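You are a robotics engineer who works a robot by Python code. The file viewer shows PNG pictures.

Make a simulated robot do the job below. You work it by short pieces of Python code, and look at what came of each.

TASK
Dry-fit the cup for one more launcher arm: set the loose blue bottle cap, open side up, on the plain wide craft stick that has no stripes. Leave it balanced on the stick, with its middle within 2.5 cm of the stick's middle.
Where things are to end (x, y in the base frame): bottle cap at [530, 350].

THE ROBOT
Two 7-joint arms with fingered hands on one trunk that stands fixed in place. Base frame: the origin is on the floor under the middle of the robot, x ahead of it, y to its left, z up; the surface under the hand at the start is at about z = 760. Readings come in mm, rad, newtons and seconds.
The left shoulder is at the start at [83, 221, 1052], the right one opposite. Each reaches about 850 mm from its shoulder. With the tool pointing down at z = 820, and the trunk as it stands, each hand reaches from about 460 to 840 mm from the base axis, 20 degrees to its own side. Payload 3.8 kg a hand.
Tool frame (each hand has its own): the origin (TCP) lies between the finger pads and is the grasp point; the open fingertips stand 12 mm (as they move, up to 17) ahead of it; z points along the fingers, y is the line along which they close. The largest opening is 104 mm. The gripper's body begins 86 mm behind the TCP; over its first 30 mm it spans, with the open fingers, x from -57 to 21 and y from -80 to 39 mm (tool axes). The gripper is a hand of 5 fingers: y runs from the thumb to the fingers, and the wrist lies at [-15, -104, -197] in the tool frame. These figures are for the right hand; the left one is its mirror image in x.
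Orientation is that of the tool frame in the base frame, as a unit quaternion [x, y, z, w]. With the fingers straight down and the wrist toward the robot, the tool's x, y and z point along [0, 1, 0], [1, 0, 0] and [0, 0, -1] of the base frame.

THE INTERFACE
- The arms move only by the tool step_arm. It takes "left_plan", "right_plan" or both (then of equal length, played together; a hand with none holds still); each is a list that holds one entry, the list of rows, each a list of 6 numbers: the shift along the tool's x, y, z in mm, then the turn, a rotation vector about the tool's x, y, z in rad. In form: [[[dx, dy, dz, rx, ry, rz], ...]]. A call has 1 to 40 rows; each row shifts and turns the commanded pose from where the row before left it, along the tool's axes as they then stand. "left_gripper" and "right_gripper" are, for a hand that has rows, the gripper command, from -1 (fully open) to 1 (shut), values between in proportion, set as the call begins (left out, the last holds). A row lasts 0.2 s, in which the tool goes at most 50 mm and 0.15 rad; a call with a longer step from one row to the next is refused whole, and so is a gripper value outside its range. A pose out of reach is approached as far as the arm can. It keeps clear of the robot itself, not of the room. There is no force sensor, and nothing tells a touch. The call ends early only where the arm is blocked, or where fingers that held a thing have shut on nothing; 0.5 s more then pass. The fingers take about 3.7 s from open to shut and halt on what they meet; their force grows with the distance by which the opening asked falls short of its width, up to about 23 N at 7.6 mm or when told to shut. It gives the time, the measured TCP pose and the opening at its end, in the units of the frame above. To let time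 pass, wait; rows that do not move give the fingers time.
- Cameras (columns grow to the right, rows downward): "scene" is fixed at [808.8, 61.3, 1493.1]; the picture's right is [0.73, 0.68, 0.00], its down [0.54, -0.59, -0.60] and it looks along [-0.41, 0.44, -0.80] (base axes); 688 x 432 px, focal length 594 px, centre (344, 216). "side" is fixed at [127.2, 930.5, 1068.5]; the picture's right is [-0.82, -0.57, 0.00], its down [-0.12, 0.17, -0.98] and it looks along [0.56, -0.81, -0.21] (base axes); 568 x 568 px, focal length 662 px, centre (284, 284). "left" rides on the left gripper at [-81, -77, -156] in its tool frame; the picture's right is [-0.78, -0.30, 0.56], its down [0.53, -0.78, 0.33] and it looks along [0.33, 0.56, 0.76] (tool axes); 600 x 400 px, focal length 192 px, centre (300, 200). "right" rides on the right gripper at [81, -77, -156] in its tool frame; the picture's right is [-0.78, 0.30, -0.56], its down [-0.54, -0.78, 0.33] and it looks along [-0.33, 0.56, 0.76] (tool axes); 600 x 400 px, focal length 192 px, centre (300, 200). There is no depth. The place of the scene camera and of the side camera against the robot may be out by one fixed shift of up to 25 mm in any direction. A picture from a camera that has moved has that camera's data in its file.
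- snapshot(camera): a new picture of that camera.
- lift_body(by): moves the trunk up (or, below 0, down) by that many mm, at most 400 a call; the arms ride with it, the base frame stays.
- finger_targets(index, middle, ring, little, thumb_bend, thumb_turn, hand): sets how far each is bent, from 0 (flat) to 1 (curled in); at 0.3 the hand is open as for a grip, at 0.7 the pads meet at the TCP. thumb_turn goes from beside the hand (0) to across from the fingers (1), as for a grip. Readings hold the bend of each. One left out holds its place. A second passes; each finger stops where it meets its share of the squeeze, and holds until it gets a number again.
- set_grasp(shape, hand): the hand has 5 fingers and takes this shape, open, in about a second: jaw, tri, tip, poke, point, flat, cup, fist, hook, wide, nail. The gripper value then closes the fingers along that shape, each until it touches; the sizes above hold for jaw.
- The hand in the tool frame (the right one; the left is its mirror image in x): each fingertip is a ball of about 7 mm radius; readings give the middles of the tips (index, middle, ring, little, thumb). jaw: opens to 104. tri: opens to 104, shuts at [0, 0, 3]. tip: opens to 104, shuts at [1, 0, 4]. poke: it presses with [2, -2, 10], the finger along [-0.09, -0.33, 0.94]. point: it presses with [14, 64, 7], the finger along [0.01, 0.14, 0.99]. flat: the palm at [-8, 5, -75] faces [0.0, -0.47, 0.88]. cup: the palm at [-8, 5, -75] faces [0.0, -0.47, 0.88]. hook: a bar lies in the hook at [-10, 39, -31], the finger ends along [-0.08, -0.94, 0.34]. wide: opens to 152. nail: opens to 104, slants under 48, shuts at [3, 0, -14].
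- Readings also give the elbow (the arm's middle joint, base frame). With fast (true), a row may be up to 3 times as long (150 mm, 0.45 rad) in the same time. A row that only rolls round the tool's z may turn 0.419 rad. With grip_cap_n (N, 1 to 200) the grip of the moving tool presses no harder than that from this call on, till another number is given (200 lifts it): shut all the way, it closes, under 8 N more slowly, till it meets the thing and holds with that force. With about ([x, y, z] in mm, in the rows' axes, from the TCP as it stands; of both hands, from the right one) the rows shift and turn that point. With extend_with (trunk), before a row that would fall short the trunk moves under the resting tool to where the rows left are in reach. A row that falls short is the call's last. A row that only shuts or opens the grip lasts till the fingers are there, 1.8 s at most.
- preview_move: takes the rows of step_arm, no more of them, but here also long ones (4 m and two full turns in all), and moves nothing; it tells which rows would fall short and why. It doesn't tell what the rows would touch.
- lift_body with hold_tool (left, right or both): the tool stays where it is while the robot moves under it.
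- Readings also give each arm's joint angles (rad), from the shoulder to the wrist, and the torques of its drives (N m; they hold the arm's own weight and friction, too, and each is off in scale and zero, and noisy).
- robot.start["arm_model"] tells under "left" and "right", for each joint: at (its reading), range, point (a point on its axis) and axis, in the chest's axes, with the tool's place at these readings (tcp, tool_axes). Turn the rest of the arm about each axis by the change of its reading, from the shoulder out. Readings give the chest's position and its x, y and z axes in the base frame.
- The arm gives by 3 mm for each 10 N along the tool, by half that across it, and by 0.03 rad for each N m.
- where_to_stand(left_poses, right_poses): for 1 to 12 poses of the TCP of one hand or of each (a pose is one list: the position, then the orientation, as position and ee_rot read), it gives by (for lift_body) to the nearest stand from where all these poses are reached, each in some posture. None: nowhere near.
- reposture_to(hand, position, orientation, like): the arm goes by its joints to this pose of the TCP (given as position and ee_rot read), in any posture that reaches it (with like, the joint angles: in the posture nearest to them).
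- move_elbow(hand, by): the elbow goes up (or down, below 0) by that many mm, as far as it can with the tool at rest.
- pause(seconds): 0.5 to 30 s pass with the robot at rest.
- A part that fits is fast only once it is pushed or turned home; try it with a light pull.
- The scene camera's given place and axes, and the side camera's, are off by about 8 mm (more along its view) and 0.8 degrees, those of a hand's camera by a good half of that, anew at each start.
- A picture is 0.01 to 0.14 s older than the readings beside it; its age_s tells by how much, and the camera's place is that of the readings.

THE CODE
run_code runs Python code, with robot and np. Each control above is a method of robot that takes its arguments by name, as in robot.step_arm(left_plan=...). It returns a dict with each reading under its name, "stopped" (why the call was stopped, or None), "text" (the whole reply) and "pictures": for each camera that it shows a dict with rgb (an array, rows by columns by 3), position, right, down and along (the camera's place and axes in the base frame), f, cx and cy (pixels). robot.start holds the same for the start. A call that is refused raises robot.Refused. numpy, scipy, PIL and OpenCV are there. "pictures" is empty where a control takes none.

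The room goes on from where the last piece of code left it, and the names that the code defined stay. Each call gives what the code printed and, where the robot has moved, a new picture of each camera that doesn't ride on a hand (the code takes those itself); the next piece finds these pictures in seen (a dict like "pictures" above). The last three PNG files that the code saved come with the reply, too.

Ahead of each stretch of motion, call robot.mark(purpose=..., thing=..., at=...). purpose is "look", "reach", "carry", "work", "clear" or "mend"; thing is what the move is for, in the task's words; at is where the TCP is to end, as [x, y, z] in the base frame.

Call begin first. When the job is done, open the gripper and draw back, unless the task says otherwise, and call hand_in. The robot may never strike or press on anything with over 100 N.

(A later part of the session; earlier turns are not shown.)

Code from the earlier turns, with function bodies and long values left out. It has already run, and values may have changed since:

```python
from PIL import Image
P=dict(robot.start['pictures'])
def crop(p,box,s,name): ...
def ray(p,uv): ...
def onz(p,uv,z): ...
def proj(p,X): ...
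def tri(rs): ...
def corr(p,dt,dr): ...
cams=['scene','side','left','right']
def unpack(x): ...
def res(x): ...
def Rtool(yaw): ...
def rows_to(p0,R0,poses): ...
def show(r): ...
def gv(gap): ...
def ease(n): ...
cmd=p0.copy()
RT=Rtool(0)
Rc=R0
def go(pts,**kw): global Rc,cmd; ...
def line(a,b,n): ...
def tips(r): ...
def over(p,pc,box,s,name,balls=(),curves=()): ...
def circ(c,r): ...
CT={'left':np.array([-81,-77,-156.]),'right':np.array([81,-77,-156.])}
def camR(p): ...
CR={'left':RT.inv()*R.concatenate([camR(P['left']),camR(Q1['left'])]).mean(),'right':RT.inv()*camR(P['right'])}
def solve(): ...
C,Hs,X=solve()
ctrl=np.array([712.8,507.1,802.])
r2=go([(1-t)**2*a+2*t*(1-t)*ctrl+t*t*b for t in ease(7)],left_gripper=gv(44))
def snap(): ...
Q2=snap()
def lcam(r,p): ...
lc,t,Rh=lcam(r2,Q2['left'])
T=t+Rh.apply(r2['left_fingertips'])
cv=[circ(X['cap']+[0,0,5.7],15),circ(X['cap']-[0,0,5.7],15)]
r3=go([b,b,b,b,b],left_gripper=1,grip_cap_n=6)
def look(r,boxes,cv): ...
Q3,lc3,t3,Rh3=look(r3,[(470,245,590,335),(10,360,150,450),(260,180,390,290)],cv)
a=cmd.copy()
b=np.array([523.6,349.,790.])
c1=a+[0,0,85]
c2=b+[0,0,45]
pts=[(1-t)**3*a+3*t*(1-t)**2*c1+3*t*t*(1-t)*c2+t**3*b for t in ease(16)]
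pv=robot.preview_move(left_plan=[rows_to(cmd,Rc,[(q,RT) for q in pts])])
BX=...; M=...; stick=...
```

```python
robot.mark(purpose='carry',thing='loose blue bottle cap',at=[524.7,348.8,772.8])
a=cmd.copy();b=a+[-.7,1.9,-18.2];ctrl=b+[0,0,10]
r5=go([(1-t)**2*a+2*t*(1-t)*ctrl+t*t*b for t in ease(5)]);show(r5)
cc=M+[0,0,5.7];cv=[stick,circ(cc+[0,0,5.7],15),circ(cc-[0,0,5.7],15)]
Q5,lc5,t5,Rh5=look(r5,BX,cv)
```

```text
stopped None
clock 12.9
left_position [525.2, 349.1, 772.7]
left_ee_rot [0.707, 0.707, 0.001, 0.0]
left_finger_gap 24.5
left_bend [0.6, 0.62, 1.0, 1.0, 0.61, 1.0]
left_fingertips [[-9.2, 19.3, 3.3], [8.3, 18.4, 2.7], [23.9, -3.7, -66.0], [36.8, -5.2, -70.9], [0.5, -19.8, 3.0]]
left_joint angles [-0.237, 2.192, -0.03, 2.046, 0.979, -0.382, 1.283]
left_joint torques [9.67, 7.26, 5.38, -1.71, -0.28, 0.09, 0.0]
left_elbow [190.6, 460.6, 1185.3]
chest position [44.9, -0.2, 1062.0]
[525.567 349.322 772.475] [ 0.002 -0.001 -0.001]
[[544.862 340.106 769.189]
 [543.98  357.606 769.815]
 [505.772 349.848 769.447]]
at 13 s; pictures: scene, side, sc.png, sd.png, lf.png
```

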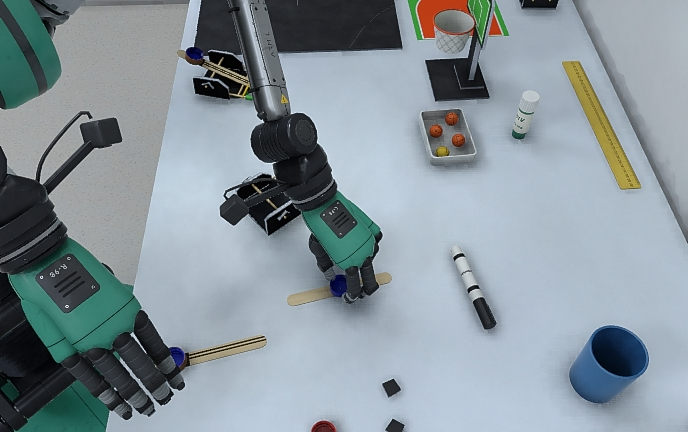

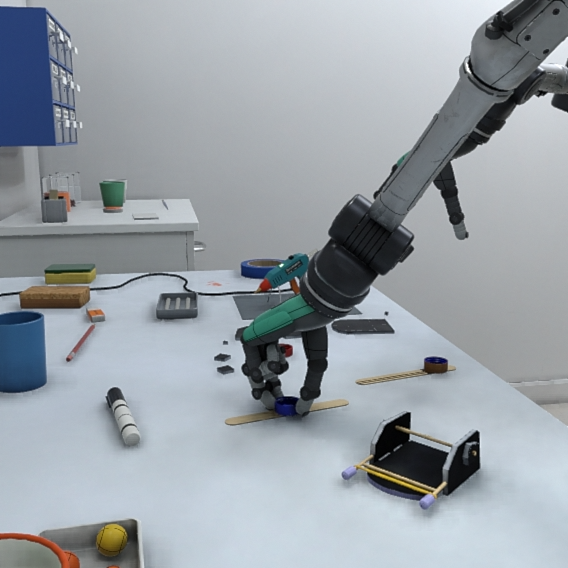

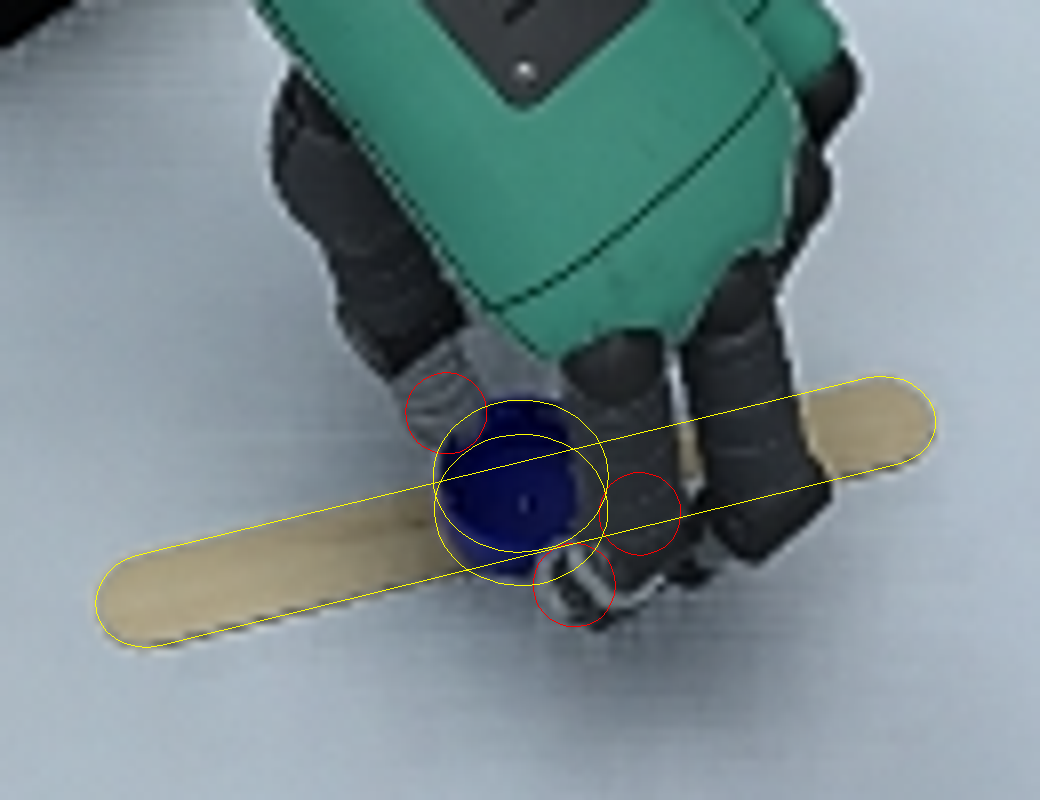

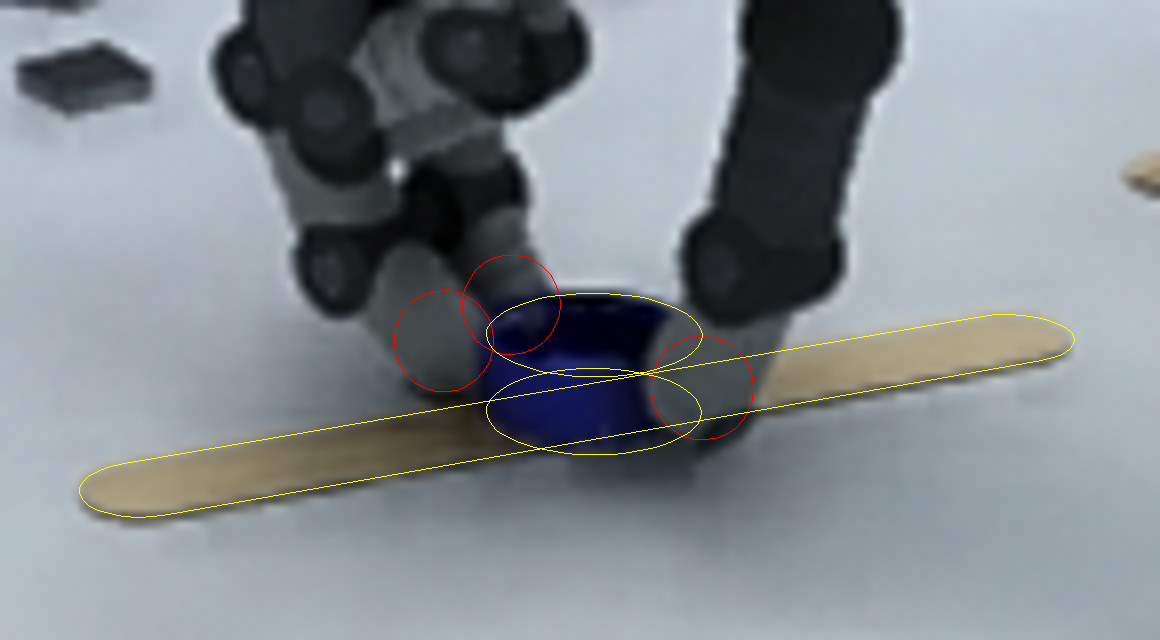

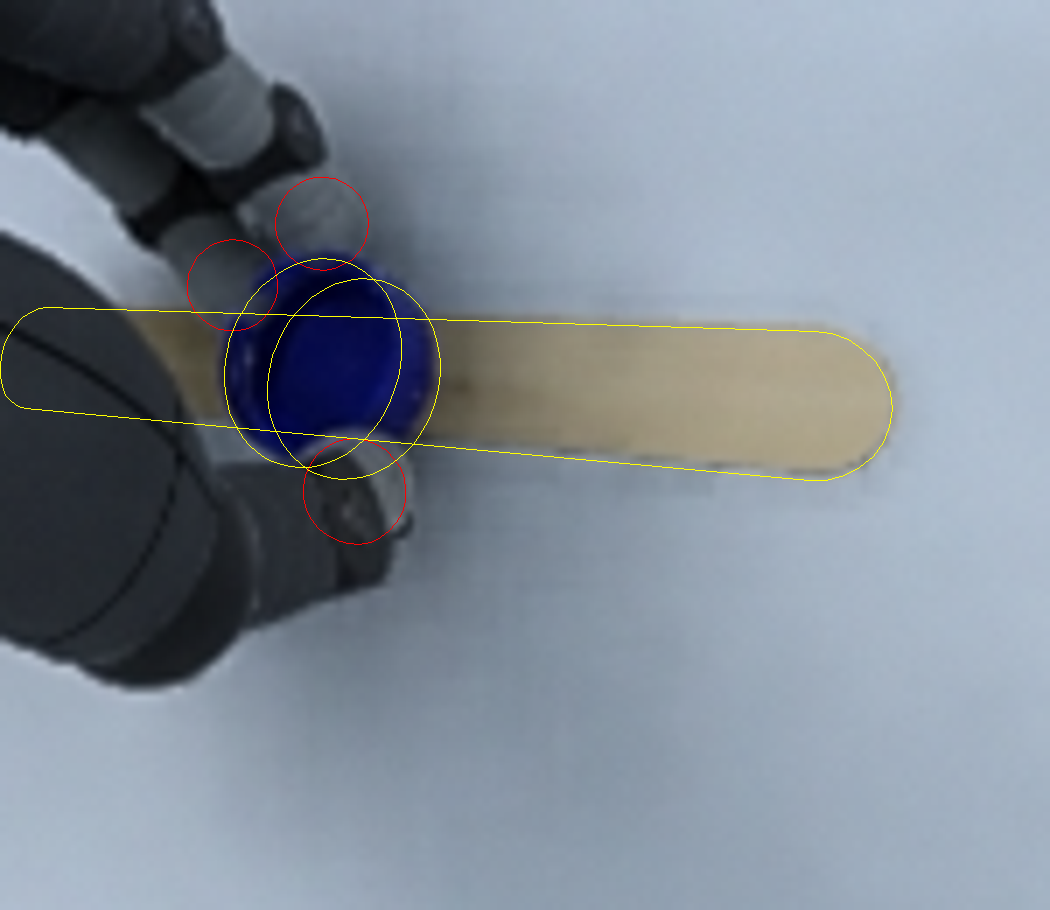

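```python
robot.mark(purpose='clear',thing='loose blue bottle cap',at=[505,365,890])
r6=go([cmd.copy()],left_gripper=gv(50));show(r6)
if r6['left_finger_gap']>42:
    a=cmd.copy();b=np.array([503.,367,889]);ctrl=a+[0,0,80]
    r7=go([(1-t)**2*a+2*t*(1-t)*ctrl+t*t*b for t in ease(9)],left_gripper=-1);show(r7)
    Q7,lc7,t7,Rh7=look(r7,[BX[0],BX[1],(280,180,430,310)],[])
    over(Q7['scene'],C['scene'],BX[0],8,'sc.png',[],cv)
    crop(Q7['right'],(30,85,160,215),7,'rt.png')
```

```text
stopped None
clock 14.6
left_position [525.0, 349.1, 772.5]
left_ee_rot [0.707, 0.707, 0.001, 0.0]
left_finger_gap 51.6
left_bend [0.51, 0.5, 0.96, 0.96, 0.5, 1.0]
left_fingertips [[-8.6, 31.8, 3.8], [8.4, 33.5, 4.4], [24.7, -7.3, -57.1], [36.7, -9.1, -62.0], [0.8, -33.2, 2.9]]
left_joint angles [-0.237, 2.192, -0.03, 2.046, 0.979, -0.382, 1.285]
left_joint torques [9.58, 7.9, 5.78, -1.93, -0.19, 0.18, 0.01]
left_elbow [190.6, 460.6, 1185.3]
chest position [44.9, -0.3, 1062.0]
stopped None
clock 16.9
left_position [504.6, 365.1, 889.6]
left_ee_rot [0.707, 0.707, 0.001, 0.0]
left_finger_gap 98.3
left_bend [0.3, 0.3, 0.95, 0.96, 0.33, 0.98]
left_fingertips [[-8.3, 58.6, 3.2], [9.0, 58.6, 3.6], [24.6, -7.1, -55.4], [36.7, -9.1, -62.0], [-1.2, -60.1, 1.2]]
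left_joint angles [0.264, 2.244, -0.225, 2.124, 1.663, -0.499, 0.658]
left_joint torques [7.3, 8.3, 6.04, -3.15, -0.09, 0.42, -0.08]
left_elbow [109.3, 454.1, 1227.8]
chest position [45.3, -0.8, 1061.3]
[504.612 365.121 889.139] [ 0.002 -0.001  0.   ]
[[563.218 356.848 885.981]
 [563.212 374.148 885.617]
 [444.514 363.903 887.876]]
at 17 s; pictures: scene, side, lf.png, sc.png, rt.png
```

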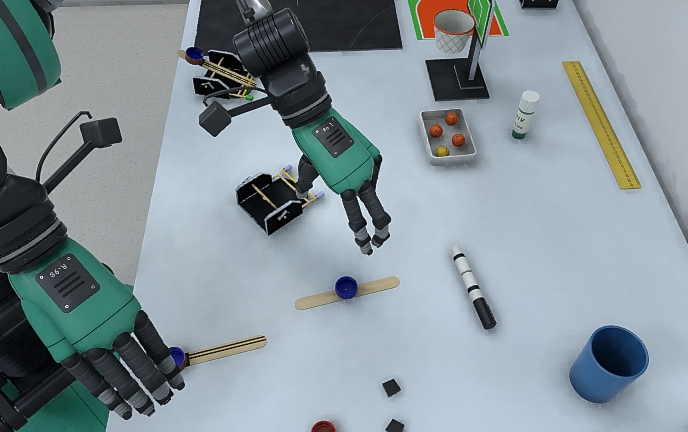

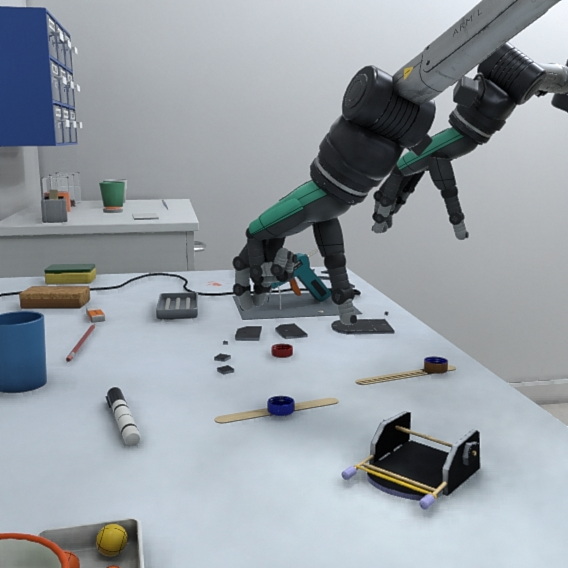

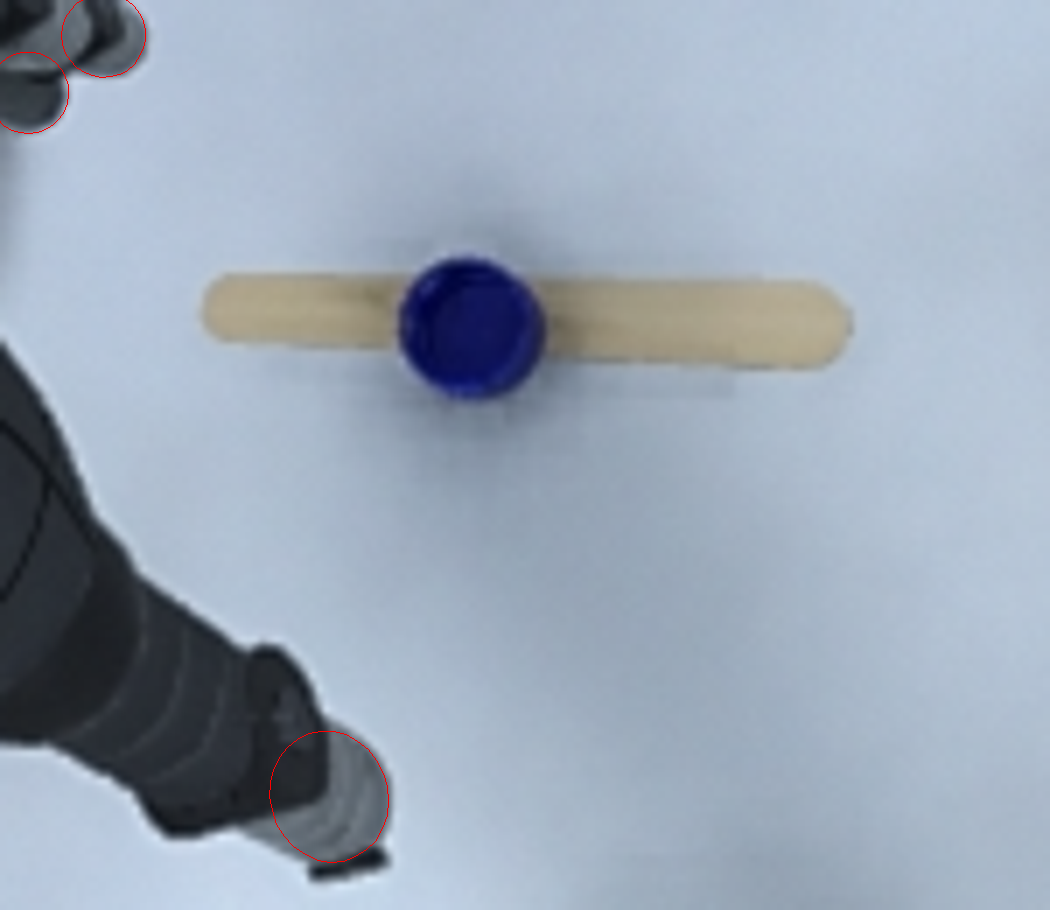

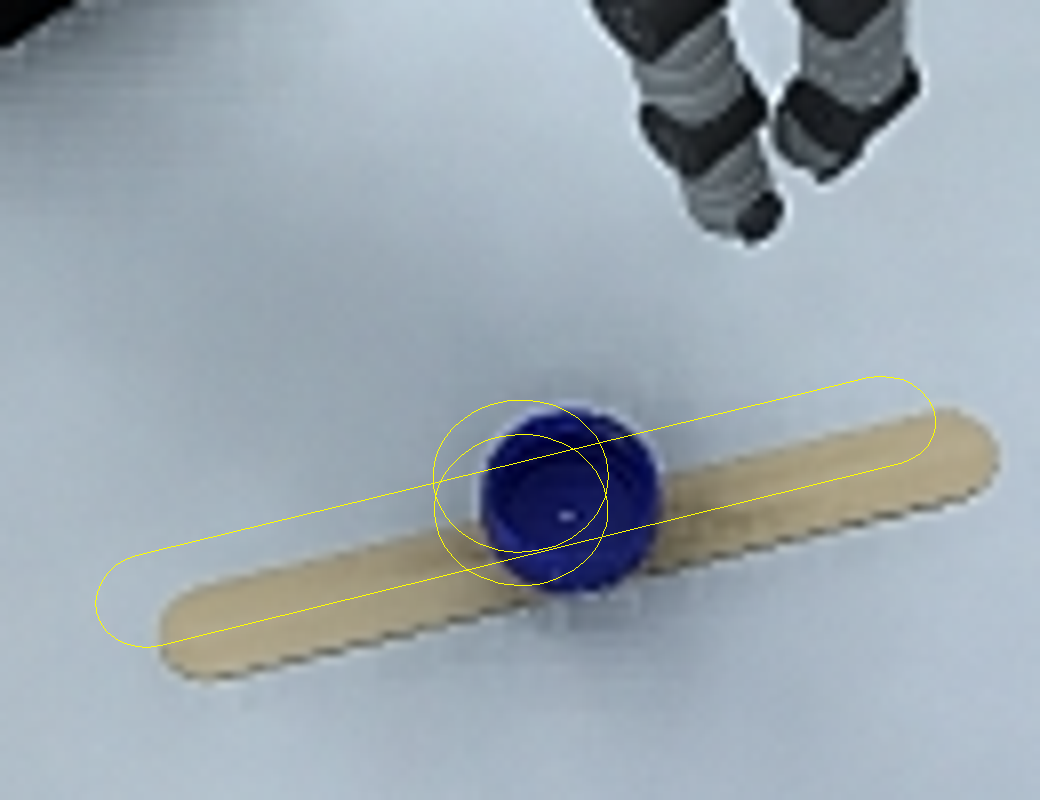

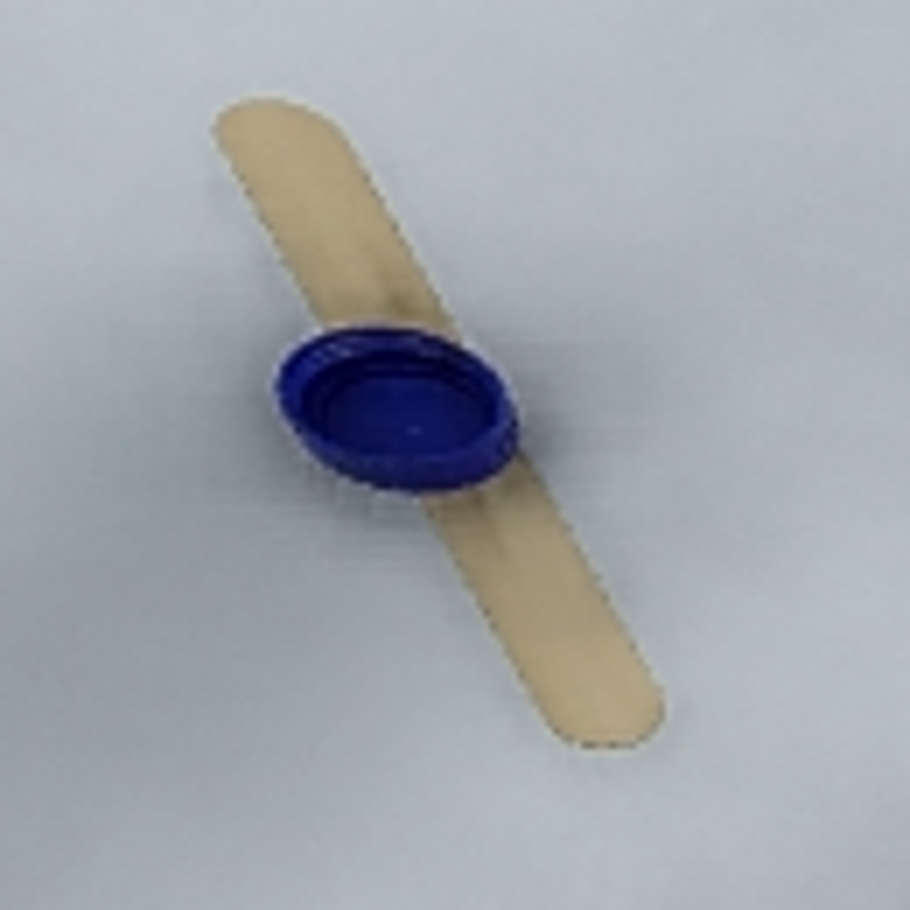

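```python
z=M[2]
for nm,cam,e1,e2,cp in [('scene',C['scene'],(275+160/8,225+641/8),(275+999/8,225+447/8),(275+571/8,225+500/8)),
                    ('left',lc7,(280+852/7,180+325/7),(280+202/7,180+307/7),(280+472/7,180+329/7))]:
    A=onz(cam,e1,z);B=onz(cam,e2,z);m=(A+B)/2;uu=(B-A)/np.linalg.norm(B-A);c=onz(cam,cp,z+5.8)
    print(nm,'stick',m,'angle',np.degrees(np.arctan2(uu[1],uu[0])),'shift',m-M,'cap',c,'along',(c-m)@uu,'across',np.cross(uu,c-m)[2])
print(tri([ray(C['scene'],(275+571/8,225+500/8)),ray(lc7,(280+472/7,180+329/7)),ray(C['r0'],(30+398/7,85+409/7))]))
crop(Q7['side'],(205,375,350,435),8,'sd.png')
import cv2
Image.fromarray(np.clip(cv2.absdiff(Q7['scene']['rgb'],P['scene']['rgb']).astype(int)*3,0,255).astype('uint8')).save('diff.png')
```

```text
scene stick [537.456 350.914 760.838] angle 57.445162428541074 shift [12.612  2.591  0.   ] cap [532.223 352.962 766.638] along -1.0893340229361703 across 5.513259757896809
left stick [538.409 349.426 760.838] angle 58.37576479990626 shift [13.565  1.104  0.   ] cap [534.198 351.343 766.638] along -0.5748862396775621 across 4.590608789195535
(array([532.854, 351.651, 769.121]), [0.4, 1.0, 1.0])
at 17 s; pictures: sd.png, diff.png
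```

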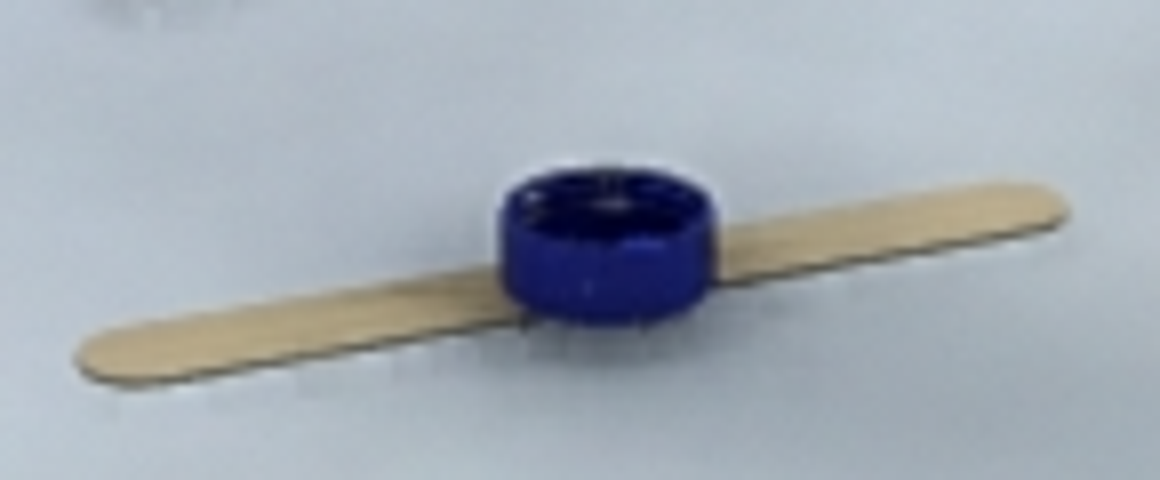

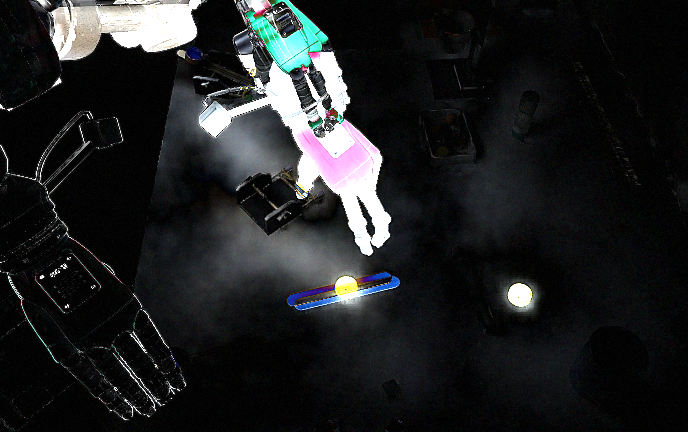

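Request:
hand_in()

```text
Handed in.
```

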